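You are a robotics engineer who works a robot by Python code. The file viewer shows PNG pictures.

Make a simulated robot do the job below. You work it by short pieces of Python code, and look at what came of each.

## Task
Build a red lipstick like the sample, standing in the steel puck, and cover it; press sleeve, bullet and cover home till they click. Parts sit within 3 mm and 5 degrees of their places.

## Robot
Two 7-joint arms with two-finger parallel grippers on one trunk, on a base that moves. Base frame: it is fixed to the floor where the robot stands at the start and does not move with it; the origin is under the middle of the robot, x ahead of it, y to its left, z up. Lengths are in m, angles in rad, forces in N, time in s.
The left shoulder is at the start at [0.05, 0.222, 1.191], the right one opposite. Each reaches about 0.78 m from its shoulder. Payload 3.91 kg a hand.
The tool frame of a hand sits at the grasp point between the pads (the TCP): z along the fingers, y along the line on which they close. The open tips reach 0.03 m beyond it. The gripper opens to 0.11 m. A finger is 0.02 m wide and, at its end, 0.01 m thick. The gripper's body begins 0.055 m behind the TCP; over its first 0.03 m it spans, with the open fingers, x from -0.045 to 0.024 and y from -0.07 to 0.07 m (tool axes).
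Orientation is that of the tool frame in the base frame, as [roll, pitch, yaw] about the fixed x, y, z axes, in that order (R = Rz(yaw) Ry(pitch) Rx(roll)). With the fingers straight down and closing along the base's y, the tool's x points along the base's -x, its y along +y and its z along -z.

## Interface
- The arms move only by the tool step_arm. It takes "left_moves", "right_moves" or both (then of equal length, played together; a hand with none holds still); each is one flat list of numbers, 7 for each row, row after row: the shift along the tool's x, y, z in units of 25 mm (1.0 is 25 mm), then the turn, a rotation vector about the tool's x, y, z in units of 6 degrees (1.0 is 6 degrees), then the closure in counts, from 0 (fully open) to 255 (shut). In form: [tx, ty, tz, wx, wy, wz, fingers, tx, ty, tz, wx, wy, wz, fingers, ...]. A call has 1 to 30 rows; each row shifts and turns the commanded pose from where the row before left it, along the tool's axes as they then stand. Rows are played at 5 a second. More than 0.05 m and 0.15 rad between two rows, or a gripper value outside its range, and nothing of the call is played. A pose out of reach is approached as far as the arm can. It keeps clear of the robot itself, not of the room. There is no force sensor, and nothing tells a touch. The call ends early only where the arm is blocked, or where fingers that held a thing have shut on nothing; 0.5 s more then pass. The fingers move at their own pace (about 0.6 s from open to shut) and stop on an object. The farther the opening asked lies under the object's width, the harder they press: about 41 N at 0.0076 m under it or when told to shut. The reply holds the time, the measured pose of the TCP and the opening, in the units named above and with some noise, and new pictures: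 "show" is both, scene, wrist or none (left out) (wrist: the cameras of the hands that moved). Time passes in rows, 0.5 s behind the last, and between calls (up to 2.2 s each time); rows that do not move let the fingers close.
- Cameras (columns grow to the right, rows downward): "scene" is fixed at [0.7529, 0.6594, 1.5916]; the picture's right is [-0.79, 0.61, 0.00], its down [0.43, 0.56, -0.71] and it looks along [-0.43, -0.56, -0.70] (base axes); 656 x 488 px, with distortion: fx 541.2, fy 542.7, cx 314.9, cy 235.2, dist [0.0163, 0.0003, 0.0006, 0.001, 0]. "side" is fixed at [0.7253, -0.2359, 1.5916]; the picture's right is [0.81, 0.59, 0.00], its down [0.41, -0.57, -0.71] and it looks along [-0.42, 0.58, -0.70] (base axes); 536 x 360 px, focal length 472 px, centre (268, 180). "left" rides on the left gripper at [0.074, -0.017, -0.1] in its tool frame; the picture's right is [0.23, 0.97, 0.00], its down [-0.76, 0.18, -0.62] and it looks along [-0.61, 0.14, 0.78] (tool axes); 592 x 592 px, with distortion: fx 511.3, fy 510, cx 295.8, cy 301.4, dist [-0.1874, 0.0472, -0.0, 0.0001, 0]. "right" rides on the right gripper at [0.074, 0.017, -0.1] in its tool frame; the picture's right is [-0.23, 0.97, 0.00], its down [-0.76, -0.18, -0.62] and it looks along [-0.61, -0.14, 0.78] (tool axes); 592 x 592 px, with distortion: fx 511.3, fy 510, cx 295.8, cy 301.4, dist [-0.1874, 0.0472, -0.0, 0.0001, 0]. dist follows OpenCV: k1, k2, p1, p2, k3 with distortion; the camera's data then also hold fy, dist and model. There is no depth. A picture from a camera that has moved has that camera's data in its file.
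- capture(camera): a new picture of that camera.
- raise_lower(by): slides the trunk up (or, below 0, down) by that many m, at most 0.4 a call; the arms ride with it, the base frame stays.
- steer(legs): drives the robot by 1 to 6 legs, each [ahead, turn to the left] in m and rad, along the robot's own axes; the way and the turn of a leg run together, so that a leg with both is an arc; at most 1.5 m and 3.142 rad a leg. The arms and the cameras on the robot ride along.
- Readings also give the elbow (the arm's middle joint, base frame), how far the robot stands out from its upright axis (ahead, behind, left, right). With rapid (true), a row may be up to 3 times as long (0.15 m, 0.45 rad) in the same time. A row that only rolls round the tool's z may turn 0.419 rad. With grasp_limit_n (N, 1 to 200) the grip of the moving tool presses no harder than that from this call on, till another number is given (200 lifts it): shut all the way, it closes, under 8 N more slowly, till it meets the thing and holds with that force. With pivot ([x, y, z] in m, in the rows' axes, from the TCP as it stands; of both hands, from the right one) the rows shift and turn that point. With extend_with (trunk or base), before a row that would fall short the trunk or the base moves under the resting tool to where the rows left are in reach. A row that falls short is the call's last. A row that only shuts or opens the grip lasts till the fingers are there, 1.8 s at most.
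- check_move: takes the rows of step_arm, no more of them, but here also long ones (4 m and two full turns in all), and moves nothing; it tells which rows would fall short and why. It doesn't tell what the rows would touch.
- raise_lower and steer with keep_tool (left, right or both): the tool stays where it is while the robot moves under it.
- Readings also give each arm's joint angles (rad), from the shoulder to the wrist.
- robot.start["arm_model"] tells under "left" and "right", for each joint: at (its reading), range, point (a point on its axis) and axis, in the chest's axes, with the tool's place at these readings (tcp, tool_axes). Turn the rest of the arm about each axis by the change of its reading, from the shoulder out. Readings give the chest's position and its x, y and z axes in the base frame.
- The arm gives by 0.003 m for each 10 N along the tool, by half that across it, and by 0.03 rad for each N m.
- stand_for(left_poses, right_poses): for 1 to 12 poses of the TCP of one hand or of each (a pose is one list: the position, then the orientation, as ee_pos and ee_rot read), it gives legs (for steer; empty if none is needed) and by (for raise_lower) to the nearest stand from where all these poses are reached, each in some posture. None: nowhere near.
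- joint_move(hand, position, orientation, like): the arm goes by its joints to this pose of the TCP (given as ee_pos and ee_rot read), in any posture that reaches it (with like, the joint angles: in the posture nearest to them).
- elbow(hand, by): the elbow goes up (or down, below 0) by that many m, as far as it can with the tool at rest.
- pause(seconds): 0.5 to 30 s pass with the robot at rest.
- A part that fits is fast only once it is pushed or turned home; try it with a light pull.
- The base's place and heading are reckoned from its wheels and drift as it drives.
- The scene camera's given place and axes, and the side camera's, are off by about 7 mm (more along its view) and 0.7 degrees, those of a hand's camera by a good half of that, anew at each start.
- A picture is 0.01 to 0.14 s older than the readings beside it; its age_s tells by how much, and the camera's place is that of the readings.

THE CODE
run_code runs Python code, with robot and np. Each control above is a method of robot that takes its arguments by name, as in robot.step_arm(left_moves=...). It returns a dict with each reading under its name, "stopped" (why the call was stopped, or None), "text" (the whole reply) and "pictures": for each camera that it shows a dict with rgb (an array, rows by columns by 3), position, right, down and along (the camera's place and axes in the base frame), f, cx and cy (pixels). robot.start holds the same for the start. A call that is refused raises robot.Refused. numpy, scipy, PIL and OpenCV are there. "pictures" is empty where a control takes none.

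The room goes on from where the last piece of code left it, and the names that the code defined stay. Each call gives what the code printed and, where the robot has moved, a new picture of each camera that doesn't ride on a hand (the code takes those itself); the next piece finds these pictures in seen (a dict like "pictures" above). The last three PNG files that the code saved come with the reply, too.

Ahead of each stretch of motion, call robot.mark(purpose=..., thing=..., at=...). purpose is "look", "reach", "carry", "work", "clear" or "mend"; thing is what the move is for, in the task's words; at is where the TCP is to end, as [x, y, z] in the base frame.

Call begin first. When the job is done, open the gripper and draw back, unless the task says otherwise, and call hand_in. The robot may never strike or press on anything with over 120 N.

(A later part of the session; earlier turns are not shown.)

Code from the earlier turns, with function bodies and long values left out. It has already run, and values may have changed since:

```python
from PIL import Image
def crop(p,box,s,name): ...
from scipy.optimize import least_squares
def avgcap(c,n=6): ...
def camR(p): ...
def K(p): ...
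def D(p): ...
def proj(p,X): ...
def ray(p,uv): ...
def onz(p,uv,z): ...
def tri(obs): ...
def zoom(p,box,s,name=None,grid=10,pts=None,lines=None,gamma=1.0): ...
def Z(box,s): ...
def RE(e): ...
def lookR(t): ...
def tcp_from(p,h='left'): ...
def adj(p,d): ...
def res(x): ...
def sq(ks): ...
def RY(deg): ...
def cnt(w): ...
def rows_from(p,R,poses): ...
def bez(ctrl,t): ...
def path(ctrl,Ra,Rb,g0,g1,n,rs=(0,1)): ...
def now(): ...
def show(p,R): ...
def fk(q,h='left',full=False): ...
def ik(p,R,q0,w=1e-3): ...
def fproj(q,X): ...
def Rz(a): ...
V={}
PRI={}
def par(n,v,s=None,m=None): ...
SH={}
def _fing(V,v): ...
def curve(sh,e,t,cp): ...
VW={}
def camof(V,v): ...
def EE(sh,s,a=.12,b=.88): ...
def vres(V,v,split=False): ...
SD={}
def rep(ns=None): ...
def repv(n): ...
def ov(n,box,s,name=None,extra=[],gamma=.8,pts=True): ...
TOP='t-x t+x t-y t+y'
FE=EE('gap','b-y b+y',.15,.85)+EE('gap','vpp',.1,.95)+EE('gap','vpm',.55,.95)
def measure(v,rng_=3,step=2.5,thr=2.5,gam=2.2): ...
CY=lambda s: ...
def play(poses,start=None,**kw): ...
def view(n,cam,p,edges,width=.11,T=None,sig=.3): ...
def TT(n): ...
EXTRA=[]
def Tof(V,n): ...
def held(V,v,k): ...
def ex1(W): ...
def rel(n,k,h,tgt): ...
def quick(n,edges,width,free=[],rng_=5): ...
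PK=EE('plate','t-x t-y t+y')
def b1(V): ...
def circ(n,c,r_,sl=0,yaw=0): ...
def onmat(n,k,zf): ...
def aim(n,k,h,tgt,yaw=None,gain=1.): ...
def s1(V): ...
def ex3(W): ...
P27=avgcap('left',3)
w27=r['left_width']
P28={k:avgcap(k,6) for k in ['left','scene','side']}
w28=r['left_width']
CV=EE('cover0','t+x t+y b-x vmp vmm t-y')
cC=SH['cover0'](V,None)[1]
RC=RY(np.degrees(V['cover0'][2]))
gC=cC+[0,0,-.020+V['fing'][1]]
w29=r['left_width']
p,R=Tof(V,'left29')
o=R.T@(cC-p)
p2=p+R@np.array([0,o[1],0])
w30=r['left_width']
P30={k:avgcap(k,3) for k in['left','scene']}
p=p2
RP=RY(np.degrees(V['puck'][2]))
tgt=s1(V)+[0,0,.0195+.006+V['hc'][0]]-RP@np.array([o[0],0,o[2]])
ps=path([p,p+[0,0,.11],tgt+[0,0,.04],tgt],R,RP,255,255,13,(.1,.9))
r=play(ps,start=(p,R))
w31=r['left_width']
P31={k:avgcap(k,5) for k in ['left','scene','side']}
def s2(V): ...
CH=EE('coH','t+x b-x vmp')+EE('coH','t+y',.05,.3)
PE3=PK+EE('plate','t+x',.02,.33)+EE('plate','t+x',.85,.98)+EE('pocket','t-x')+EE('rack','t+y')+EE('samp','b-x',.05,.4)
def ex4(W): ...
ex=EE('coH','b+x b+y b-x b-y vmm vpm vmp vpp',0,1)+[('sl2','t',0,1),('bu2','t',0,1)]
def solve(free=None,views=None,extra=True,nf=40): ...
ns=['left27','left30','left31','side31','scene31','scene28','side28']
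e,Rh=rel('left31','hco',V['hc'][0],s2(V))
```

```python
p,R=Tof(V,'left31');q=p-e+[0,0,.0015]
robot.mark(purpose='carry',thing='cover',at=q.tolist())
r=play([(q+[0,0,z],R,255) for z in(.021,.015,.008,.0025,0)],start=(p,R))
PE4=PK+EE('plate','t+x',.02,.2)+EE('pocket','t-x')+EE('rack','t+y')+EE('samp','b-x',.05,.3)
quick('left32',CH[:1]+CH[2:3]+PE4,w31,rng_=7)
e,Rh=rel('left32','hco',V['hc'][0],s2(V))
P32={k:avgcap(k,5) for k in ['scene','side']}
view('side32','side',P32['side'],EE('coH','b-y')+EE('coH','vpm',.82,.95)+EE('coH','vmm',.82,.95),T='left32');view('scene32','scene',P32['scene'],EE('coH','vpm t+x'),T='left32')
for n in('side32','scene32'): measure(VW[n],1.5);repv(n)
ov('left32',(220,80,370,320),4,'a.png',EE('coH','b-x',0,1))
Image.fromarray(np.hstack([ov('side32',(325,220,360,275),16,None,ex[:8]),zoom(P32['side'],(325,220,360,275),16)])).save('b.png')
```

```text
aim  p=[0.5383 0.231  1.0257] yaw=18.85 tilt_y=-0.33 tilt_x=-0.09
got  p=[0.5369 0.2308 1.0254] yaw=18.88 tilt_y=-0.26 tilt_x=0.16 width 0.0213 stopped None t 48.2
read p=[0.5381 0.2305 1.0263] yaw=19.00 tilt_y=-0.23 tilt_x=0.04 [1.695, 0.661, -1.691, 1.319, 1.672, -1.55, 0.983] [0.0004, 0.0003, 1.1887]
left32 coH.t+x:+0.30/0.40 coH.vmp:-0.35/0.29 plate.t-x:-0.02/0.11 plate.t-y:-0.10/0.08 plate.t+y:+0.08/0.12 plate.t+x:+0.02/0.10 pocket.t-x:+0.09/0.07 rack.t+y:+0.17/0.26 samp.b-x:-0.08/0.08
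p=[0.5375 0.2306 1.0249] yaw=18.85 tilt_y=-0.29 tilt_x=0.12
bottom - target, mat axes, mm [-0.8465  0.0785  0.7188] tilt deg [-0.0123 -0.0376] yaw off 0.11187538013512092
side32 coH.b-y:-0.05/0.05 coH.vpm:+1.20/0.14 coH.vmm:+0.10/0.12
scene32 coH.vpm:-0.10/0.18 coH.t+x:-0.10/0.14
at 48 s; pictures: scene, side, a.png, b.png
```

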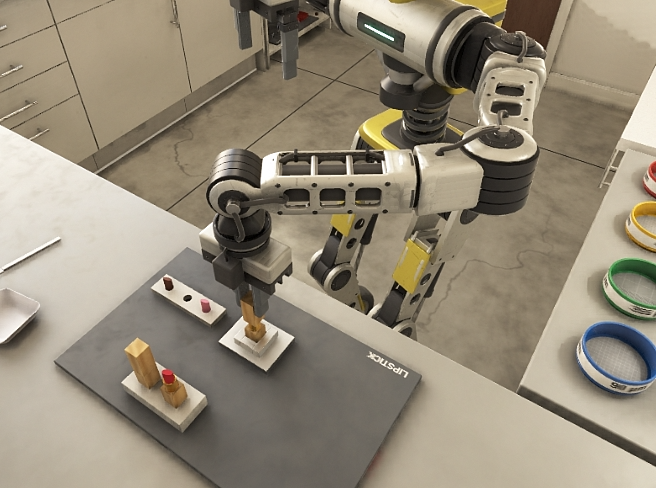

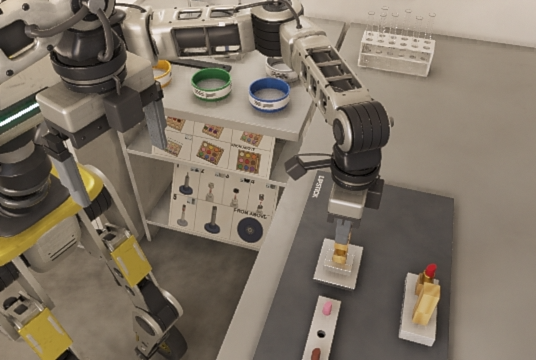

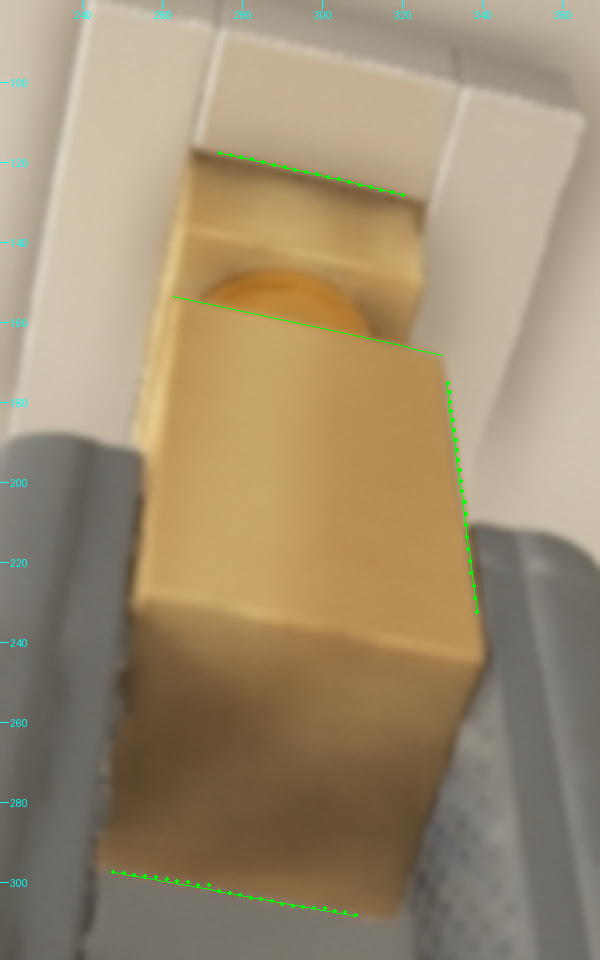

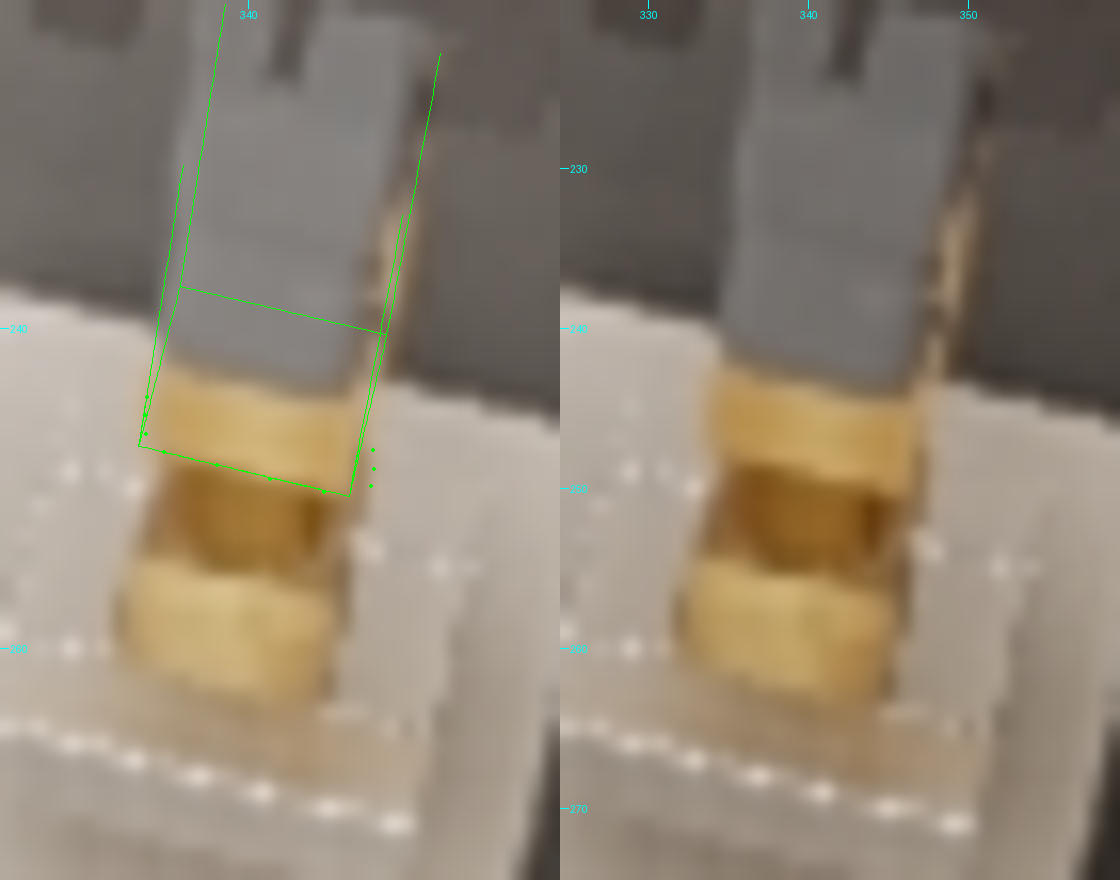

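```python
p,R=Tof(V,'left32');c_=Rz(V['puck'][2])@np.array([.0006,0,0])
robot.mark(purpose='work',thing='cover',at=(p+c_-[0,0,.0187]).tolist())
r=play([(p+c_-[0,0,z],R,255) for z in(0,.0015,.004)],start=(p,R))
CE=CH[:1]+CH[2:3]+PE4
quick('left33',CE,w31,rng_=7)
e,Rh=rel('left33','hco',V['hc'][0],s2(V))
pc=p+c_-[0,0,.004];Rc=R
slip=np.median(vres(V,VW['left33'],True)[0]);n='left33'
if e[2]<-.0018 and abs(slip)<1:
    r=play([(pc-[0,0,z],R,255) for z in(.003,.008,.012,.015,.0165)],start=(pc,R));pc=pc-[0,0,.0165]
    n='left34';quick(n,CE,w31,rng_=7)
    e,Rh=rel(n,'hco',V['hc'][0],s2(V))
Image.fromarray(np.hstack([zoom(VW[k]['p'],(230,100,360,320),5) for k in('left33',n)])).save('a.png')
```

```text
aim  p=[0.5381 0.2308 1.0209] yaw=18.85 tilt_y=-0.29 tilt_x=0.12
got  p=[0.5377 0.2308 1.0207] yaw=18.95 tilt_y=-0.21 tilt_x=0.15 width 0.0213 stopped None t 49.3
read p=[0.538  0.2317 1.0229] yaw=19.00 tilt_y=-0.23 tilt_x=0.04 [1.688, 0.661, -1.691, 1.318, 1.669, -1.545, 0.981] [0.0004, 0.0003, 1.1887]
left33 coH.t+x:+0.25/0.30 coH.vmp:-0.40/0.30 plate.t-x:-0.07/0.11 plate.t-y:-0.11/0.09 plate.t+y:+0.02/0.08 plate.t+x:-0.00/0.06 pocket.t-x:+0.10/0.07 rack.t+y:+0.06/0.14 samp.b-x:-0.04/0.06
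p=[0.538  0.231  1.0212] yaw=18.94 tilt_y=-0.26 tilt_x=0.18
bottom - target, mat axes, mm [-0.2488  0.354  -2.9132] tilt deg [-0.0089 -0.1062] yaw off 0.20938382446235673
aim  p=[0.5381 0.2308 1.0044] yaw=18.85 tilt_y=-0.29 tilt_x=0.12
got  p=[0.5368 0.2316 1.0065] yaw=18.94 tilt_y=-0.38 tilt_x=0.06 width 0.0213 stopped None t 50.6
read p=[0.5385 0.2311 1.0076] yaw=19.05 tilt_y=-0.52 tilt_x=-0.10 [1.66, 0.663, -1.693, 1.321, 1.651, -1.517, 0.983] [0.0002, 0.0002, 1.1888]
left34 coH.t+x:+0.40/0.30 coH.vmp:-0.40/0.28 plate.t-x:+0.01/0.12 plate.t-y:-0.01/0.09 plate.t+y:+0.00/0.10 plate.t+x:+0.03/0.06 pocket.t-x:+0.07/0.08 rack.t+y:+0.06/0.12 samp.b-x:-0.07/0.09
p=[0.538  0.2311 1.0069] yaw=18.90 tilt_y=-0.50 tilt_x=0.00
bottom - target, mat axes, mm [ -0.1207   0.2234 -17.2693] tilt deg [-0.1723  0.1376] yaw off 0.16030321091125288
at 51 s; pictures: scene, side, a.png
```

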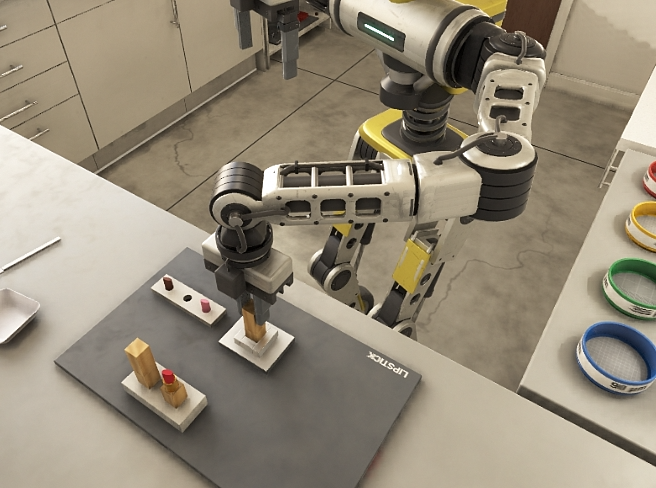

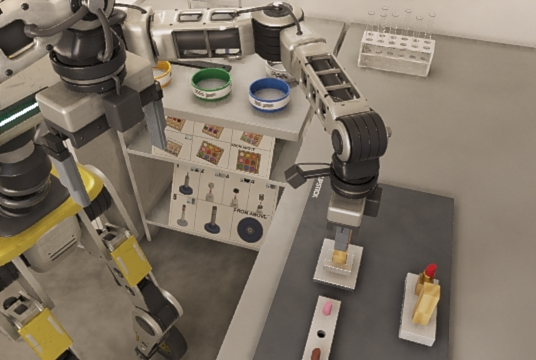

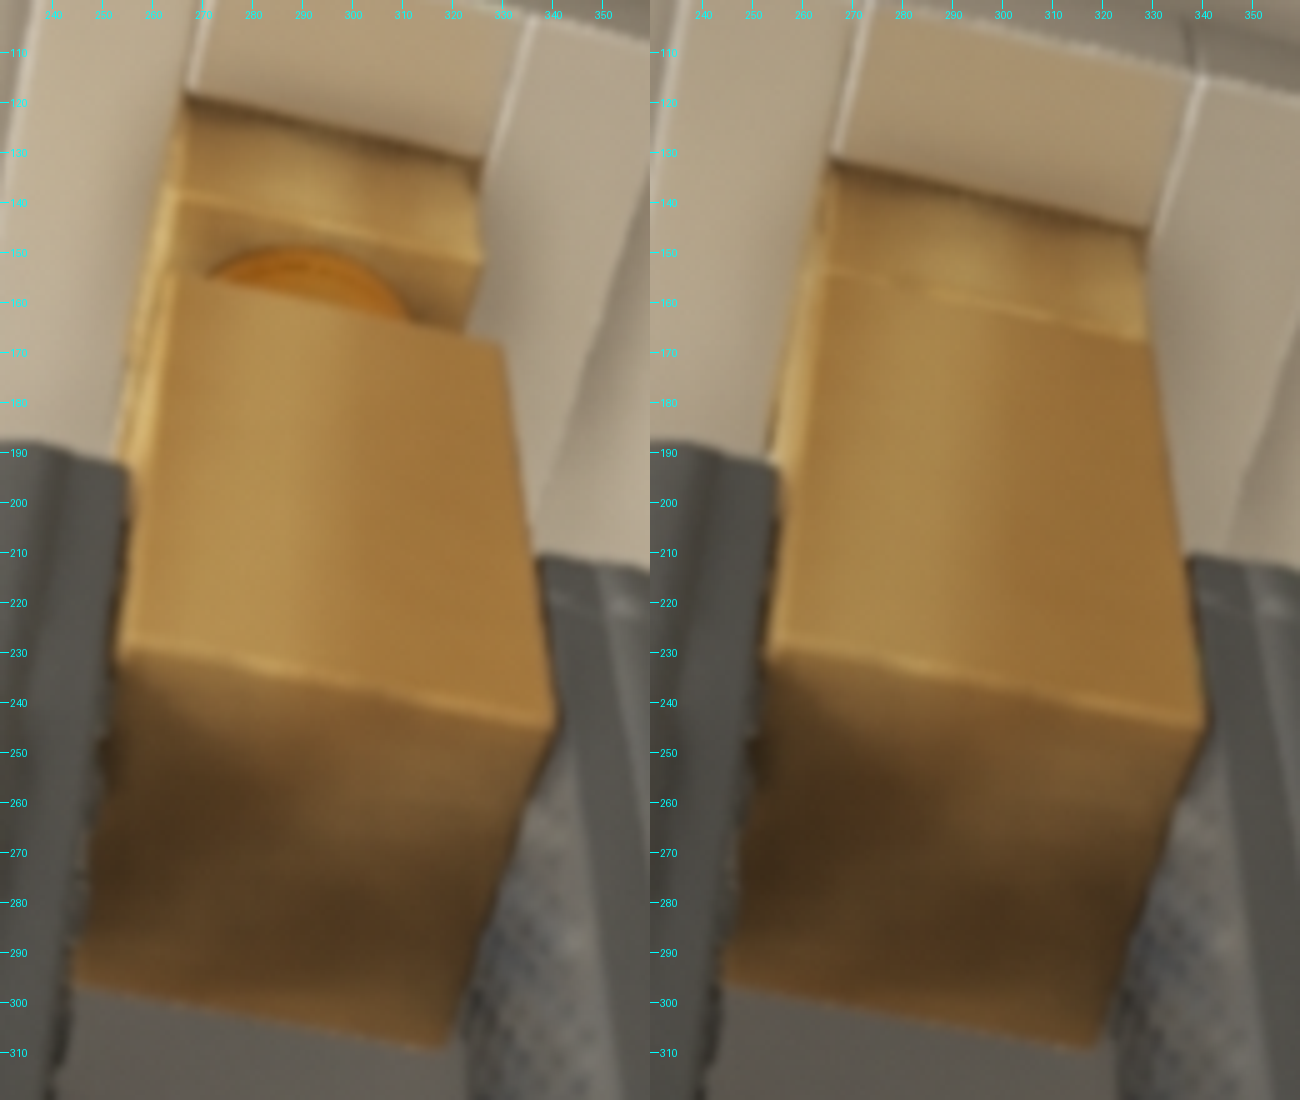

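```python
robot.mark(purpose='work',thing='cover',at=pc.tolist())
r=play([(pc-[0,0,z],Rc,255) for z in(.002,.004,.006,.007)],start=(pc,Rc));pc=pc-[0,0,.007]
quick('left35',CE,w31,rng_=7)
e,Rh=rel('left35','hco',V['hc'][0],s2(V))
slip=np.median(vres(V,VW['left35'],True)[0]);n='left35'
if abs(slip)<1.5:
    zc=Tof(V,'left35')[0][2];t=np.r_[pc[:2],zc+.0035]
    robot.mark(purpose='work',thing='cover',at=t.tolist())
    r=play([(pc+(t-pc)*u,Rc,255) for u in(.4,.8,1)],start=(pc,Rc));pc=t
    n='left36';quick(n,CE,w31,rng_=7)
    e,Rh=rel(n,'hco',V['hc'][0],s2(V))
Image.fromarray(np.hstack([zoom(VW[k]['p'],(250,115,345,205),7,gamma=1.3) for k in('left35',n)])).save('a.png')
```

```text
aim  p=[0.5381 0.2308 0.9974] yaw=18.85 tilt_y=-0.29 tilt_x=0.12
got  p=[0.5369 0.2313 1.0061] yaw=18.94 tilt_y=-0.39 tilt_x=0.14 width 0.0213 stopped None t 51.6
read p=[0.5386 0.2307 1.0073] yaw=19.06 tilt_y=-0.50 tilt_x=-0.04 [1.656, 0.66, -1.691, 1.314, 1.649, -1.517, 0.981] [-0.0014, -0.0009, 1.1904]
left35 coH.t+x:+0.40/0.30 coH.vmp:-0.40/0.32 plate.t-x:+0.00/0.13 plate.t-y:-0.01/0.10 plate.t+y:+0.00/0.13 plate.t+x:+0.02/0.10 pocket.t-x:+0.01/0.09 rack.t+y:+0.07/0.10 samp.b-x:-0.05/0.06
p=[0.538  0.2308 1.0066] yaw=18.91 tilt_y=-0.52 tilt_x=0.09
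bottom - target, mat axes, mm [ -0.1048  -0.025  -17.5077] tilt deg [-0.2257  0.0569] yaw off 0.1779902608191911
aim  p=[0.5381 0.2308 1.0101] yaw=18.85 tilt_y=-0.29 tilt_x=0.12
got  p=[0.5388 0.2319 1.0103] yaw=18.95 tilt_y=-0.20 tilt_x=0.11 width 0.0213 stopped None t 52.7
read p=[0.5379 0.2312 1.0118] yaw=19.00 tilt_y=-0.23 tilt_x=0.04 [1.67, 0.66, -1.703, 1.318, 1.662, -1.518, 0.981] [-0.0, 0.0001, 1.193]
left36 coH.t+x:+0.40/0.37 coH.vmp:-0.40/0.31 plate.t-x:-0.11/0.13 plate.t-y:-0.00/0.12 plate.t+y:-0.07/0.10 plate.t+x:+0.00/0.08 pocket.t-x:+0.11/0.13 rack.t+y:+0.07/0.19 samp.b-x:+0.06/0.06
p=[0.5381 0.2311 1.0111] yaw=18.93 tilt_y=-0.19 tilt_x=0.02
bottom - target, mat axes, mm [ -0.2217   0.2985 -13.0678] tilt deg [0.1107 0.0173] yaw off 0.1953083704249965
at 53 s; pictures: scene, side, a.png
```

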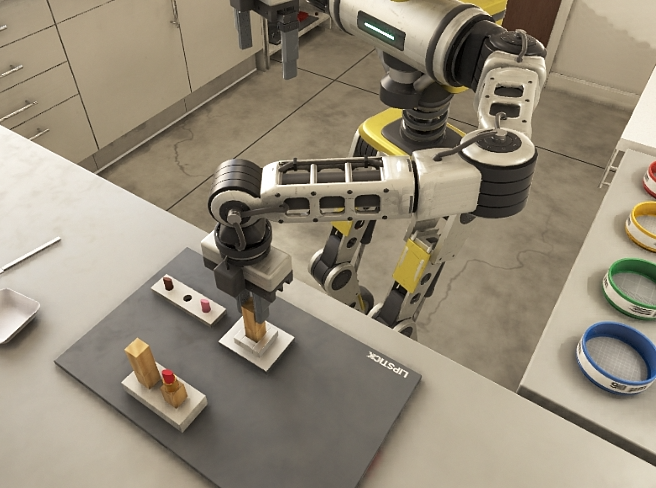

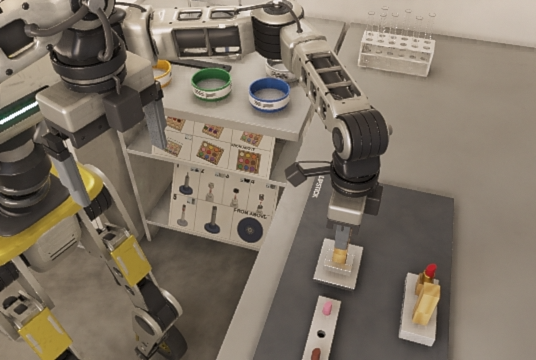

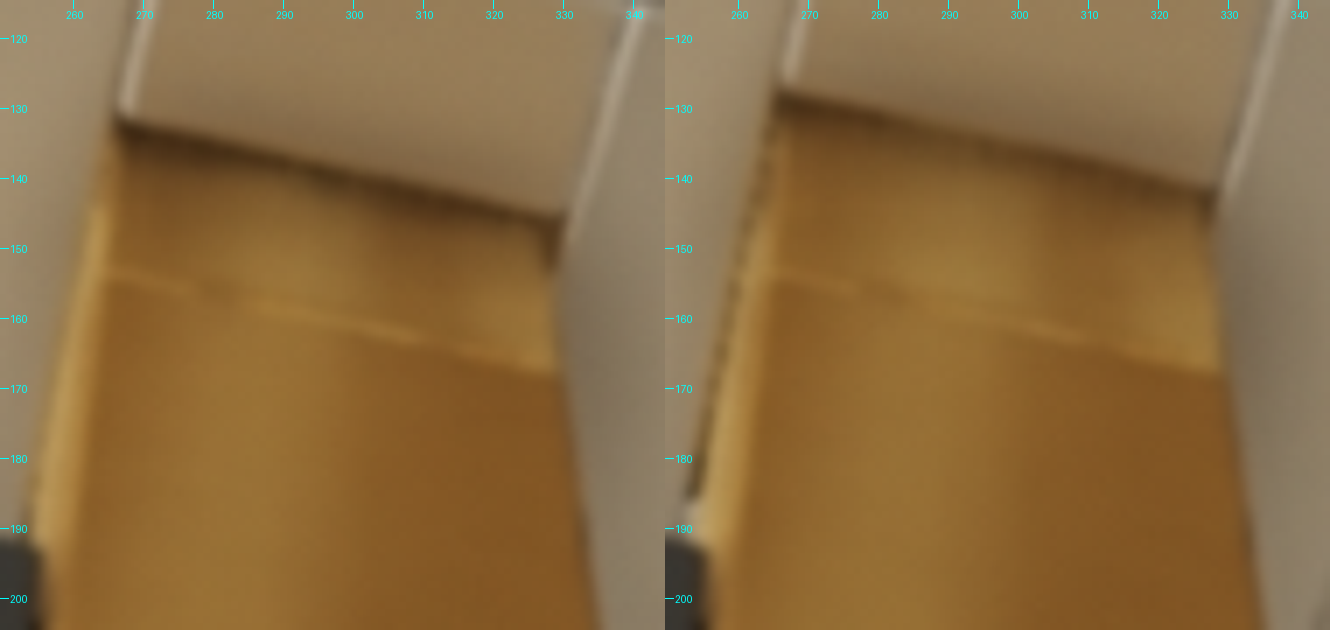

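```python
t=pc+[0,0,-.0048]
r=play([(pc+(t-pc)*.6,Rc,255),(t,Rc,255)],start=(pc,Rc));pc=t
quick('left37',CE,w31,rng_=7);e,Rh=rel('left37','hco',V['hc'][0],s2(V))
end=np.array([.45,.27,1.14])
robot.mark(purpose='clear',thing='cover',at=end.tolist())
ps=[(pc,Rc,cnt(.05))]+path([pc,pc+[0,0,.09],end+[.02,-.01,-.01],end],Rc,Rc,cnt(.05),0,9)
r=play(ps,start=(pc,Rc),grasp_limit_n=200)
PF={k:avgcap(k,6) for k in ['left','scene','side']}
par('fin',[0,0,.078,0],[.002,.002,.004,.1])
SH['fin']=lambda V,v:('box',np.r_[V['puck'][:2],V['mat'][0]+V['plate'][2]]+Rz(V['puck'][2])@V['fin'][:3],Rz(V['puck'][2]+V['fin'][3]),V['w'][0],V['w'][0],.06)
view('leftF','left',PF['left'],PK+EE('fin','t+x vmp vmm t+y'))
view('sceneF','scene',PF['scene'],EE('fin','t-x t-y vpm vmp')+EE('plate','t+x t+y')+EE('sc',TOP))
view('sideF','side',PF['side'],EE('fin','t+y t-x t+x'))
for it in range(2):
    for n in('leftF','sceneF','sideF'): measure(VW[n],4 if(n=='leftF' and it==0) else 1.5)
    solve(['fin','dv_leftF'],['leftF','sceneF','sideF'],False)
rep(['fin','sc']);[repv(n) for n in('leftF','sceneF','sideF')]
zoom(PF['scene'],(110,260,310,440),5,'a.png');zoom(PF['left'],(0,60,450,420),2,'b.png',grid=50)
```

```text
aim  p=[0.5381 0.2308 1.0053] yaw=18.85 tilt_y=-0.29 tilt_x=0.12
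got  p=[0.5382 0.2313 1.006 ] yaw=19.01 tilt_y=-0.20 tilt_x=0.11 width 0.0213 stopped None t 53.3
read p=[0.5366 0.2314 1.0075] yaw=19.00 tilt_y=-0.23 tilt_x=0.04 [1.662, 0.661, -1.705, 1.319, 1.656, -1.511, 0.983] [-0.0001, 0.0001, 1.1931]
left37 coH.t+x:+0.45/0.27 coH.vmp:-0.40/0.30 plate.t-x:-0.15/0.11 plate.t-y:-0.01/0.11 plate.t+y:-0.06/0.09 plate.t+x:-0.03/0.06 pocket.t-x:+0.13/0.10 rack.t+y:+0.15/0.17 samp.b-x:-0.00/0.05
p=[0.538 0.231 1.007] yaw=18.97 tilt_y=-0.23 tilt_x=0.09
bottom - target, mat axes, mm [ -0.3385   0.2406 -17.1336] tilt deg [ 0.0503 -0.0332] yaw off 0.23677511142539964
aim  p=[0.45 0.27 1.14] yaw=18.85 tilt_y=-0.29 tilt_x=0.12
got  p=[0.4502 0.2701 1.1417] yaw=18.75 tilt_y=-0.18 tilt_x=0.09 width 0.1075 stopped None t 56.0
read p=[0.4501 0.2705 1.1426] yaw=18.77 tilt_y=-0.23 tilt_x=0.04 [1.93, 0.922, -1.595, 1.651, 1.808, -1.81, 1.084] [-0.0002, -0.0002, 1.1914]
fin [-0.0002 -0.0001  0.0783 -0.0256] +- [0.0001 0.0001 0.0002 0.0112]
sc [0.6962 0.2058 0.0783] +- [0.0005 0.0004 0.0005]
leftF plate.t-x:-0.02/0.08 plate.t-y:+0.12/0.14 plate.t+y:-0.05/0.07 fin.t+x:+0.15/0.18 fin.vmp:-0.26/0.68 fin.vmm:-0.17/0.12 fin.t+y:-0.63/0.44
sceneF fin.t-x:-0.03/0.07 fin.t-y:-0.07/0.11 fin.vpm:+0.24/0.38 fin.vmp:-0.35/0.23 plate.t+x:+0.20/0.08 plate.t+y:-0.10/0.08 sc.t-x:-0.05/0.05 sc.t+x:+0.10/0.11 sc.t-y:+0.10/0.08 sc.t+y:-0.10/0.04
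sideF fin.t+y:+0.25/0.09 fin.t-x:+0.14/0.11 fin.t+x:-0.31/0.26
at 56 s; pictures: scene, side, a.png, b.png
```

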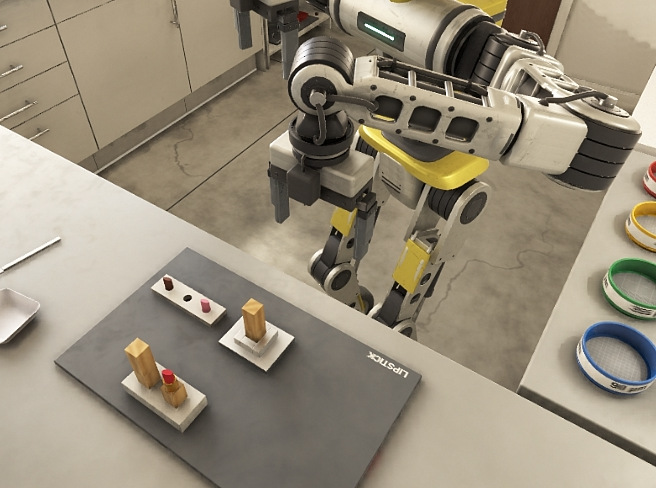

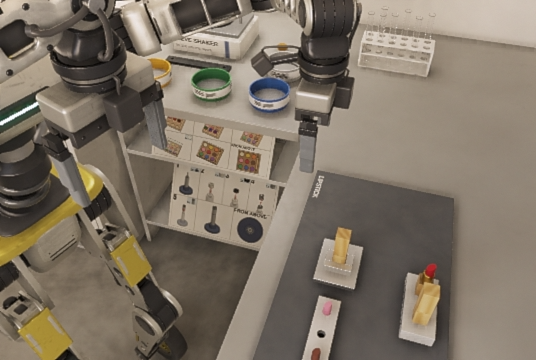

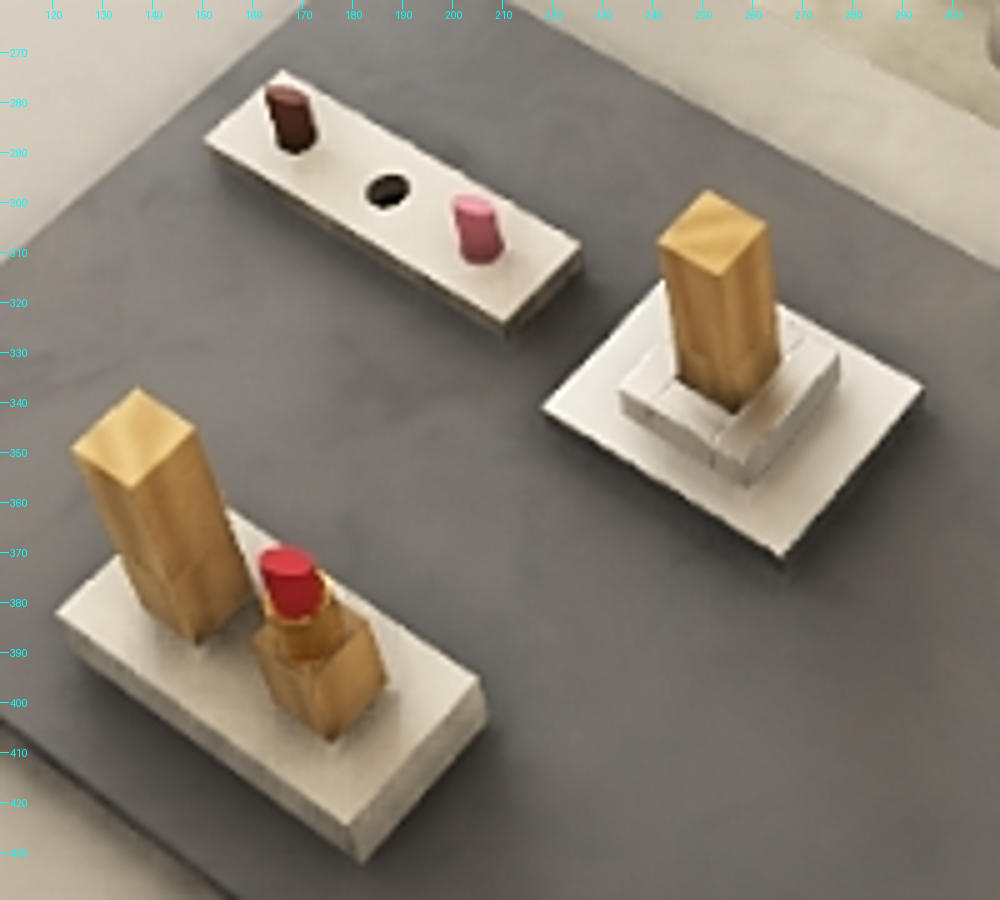

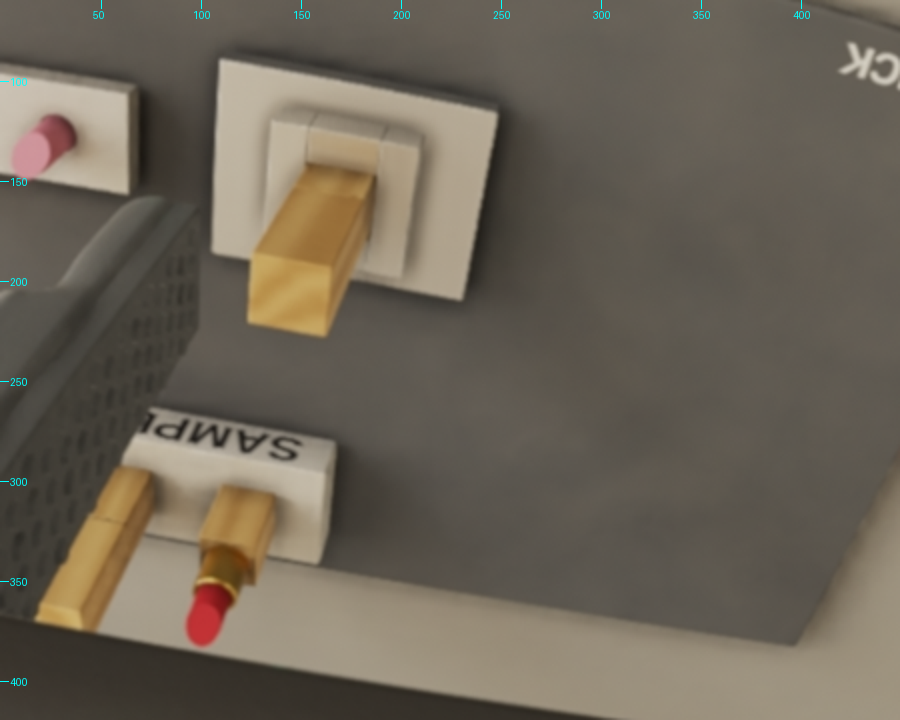

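Request:
hand_in()

```text
Handed in.
```

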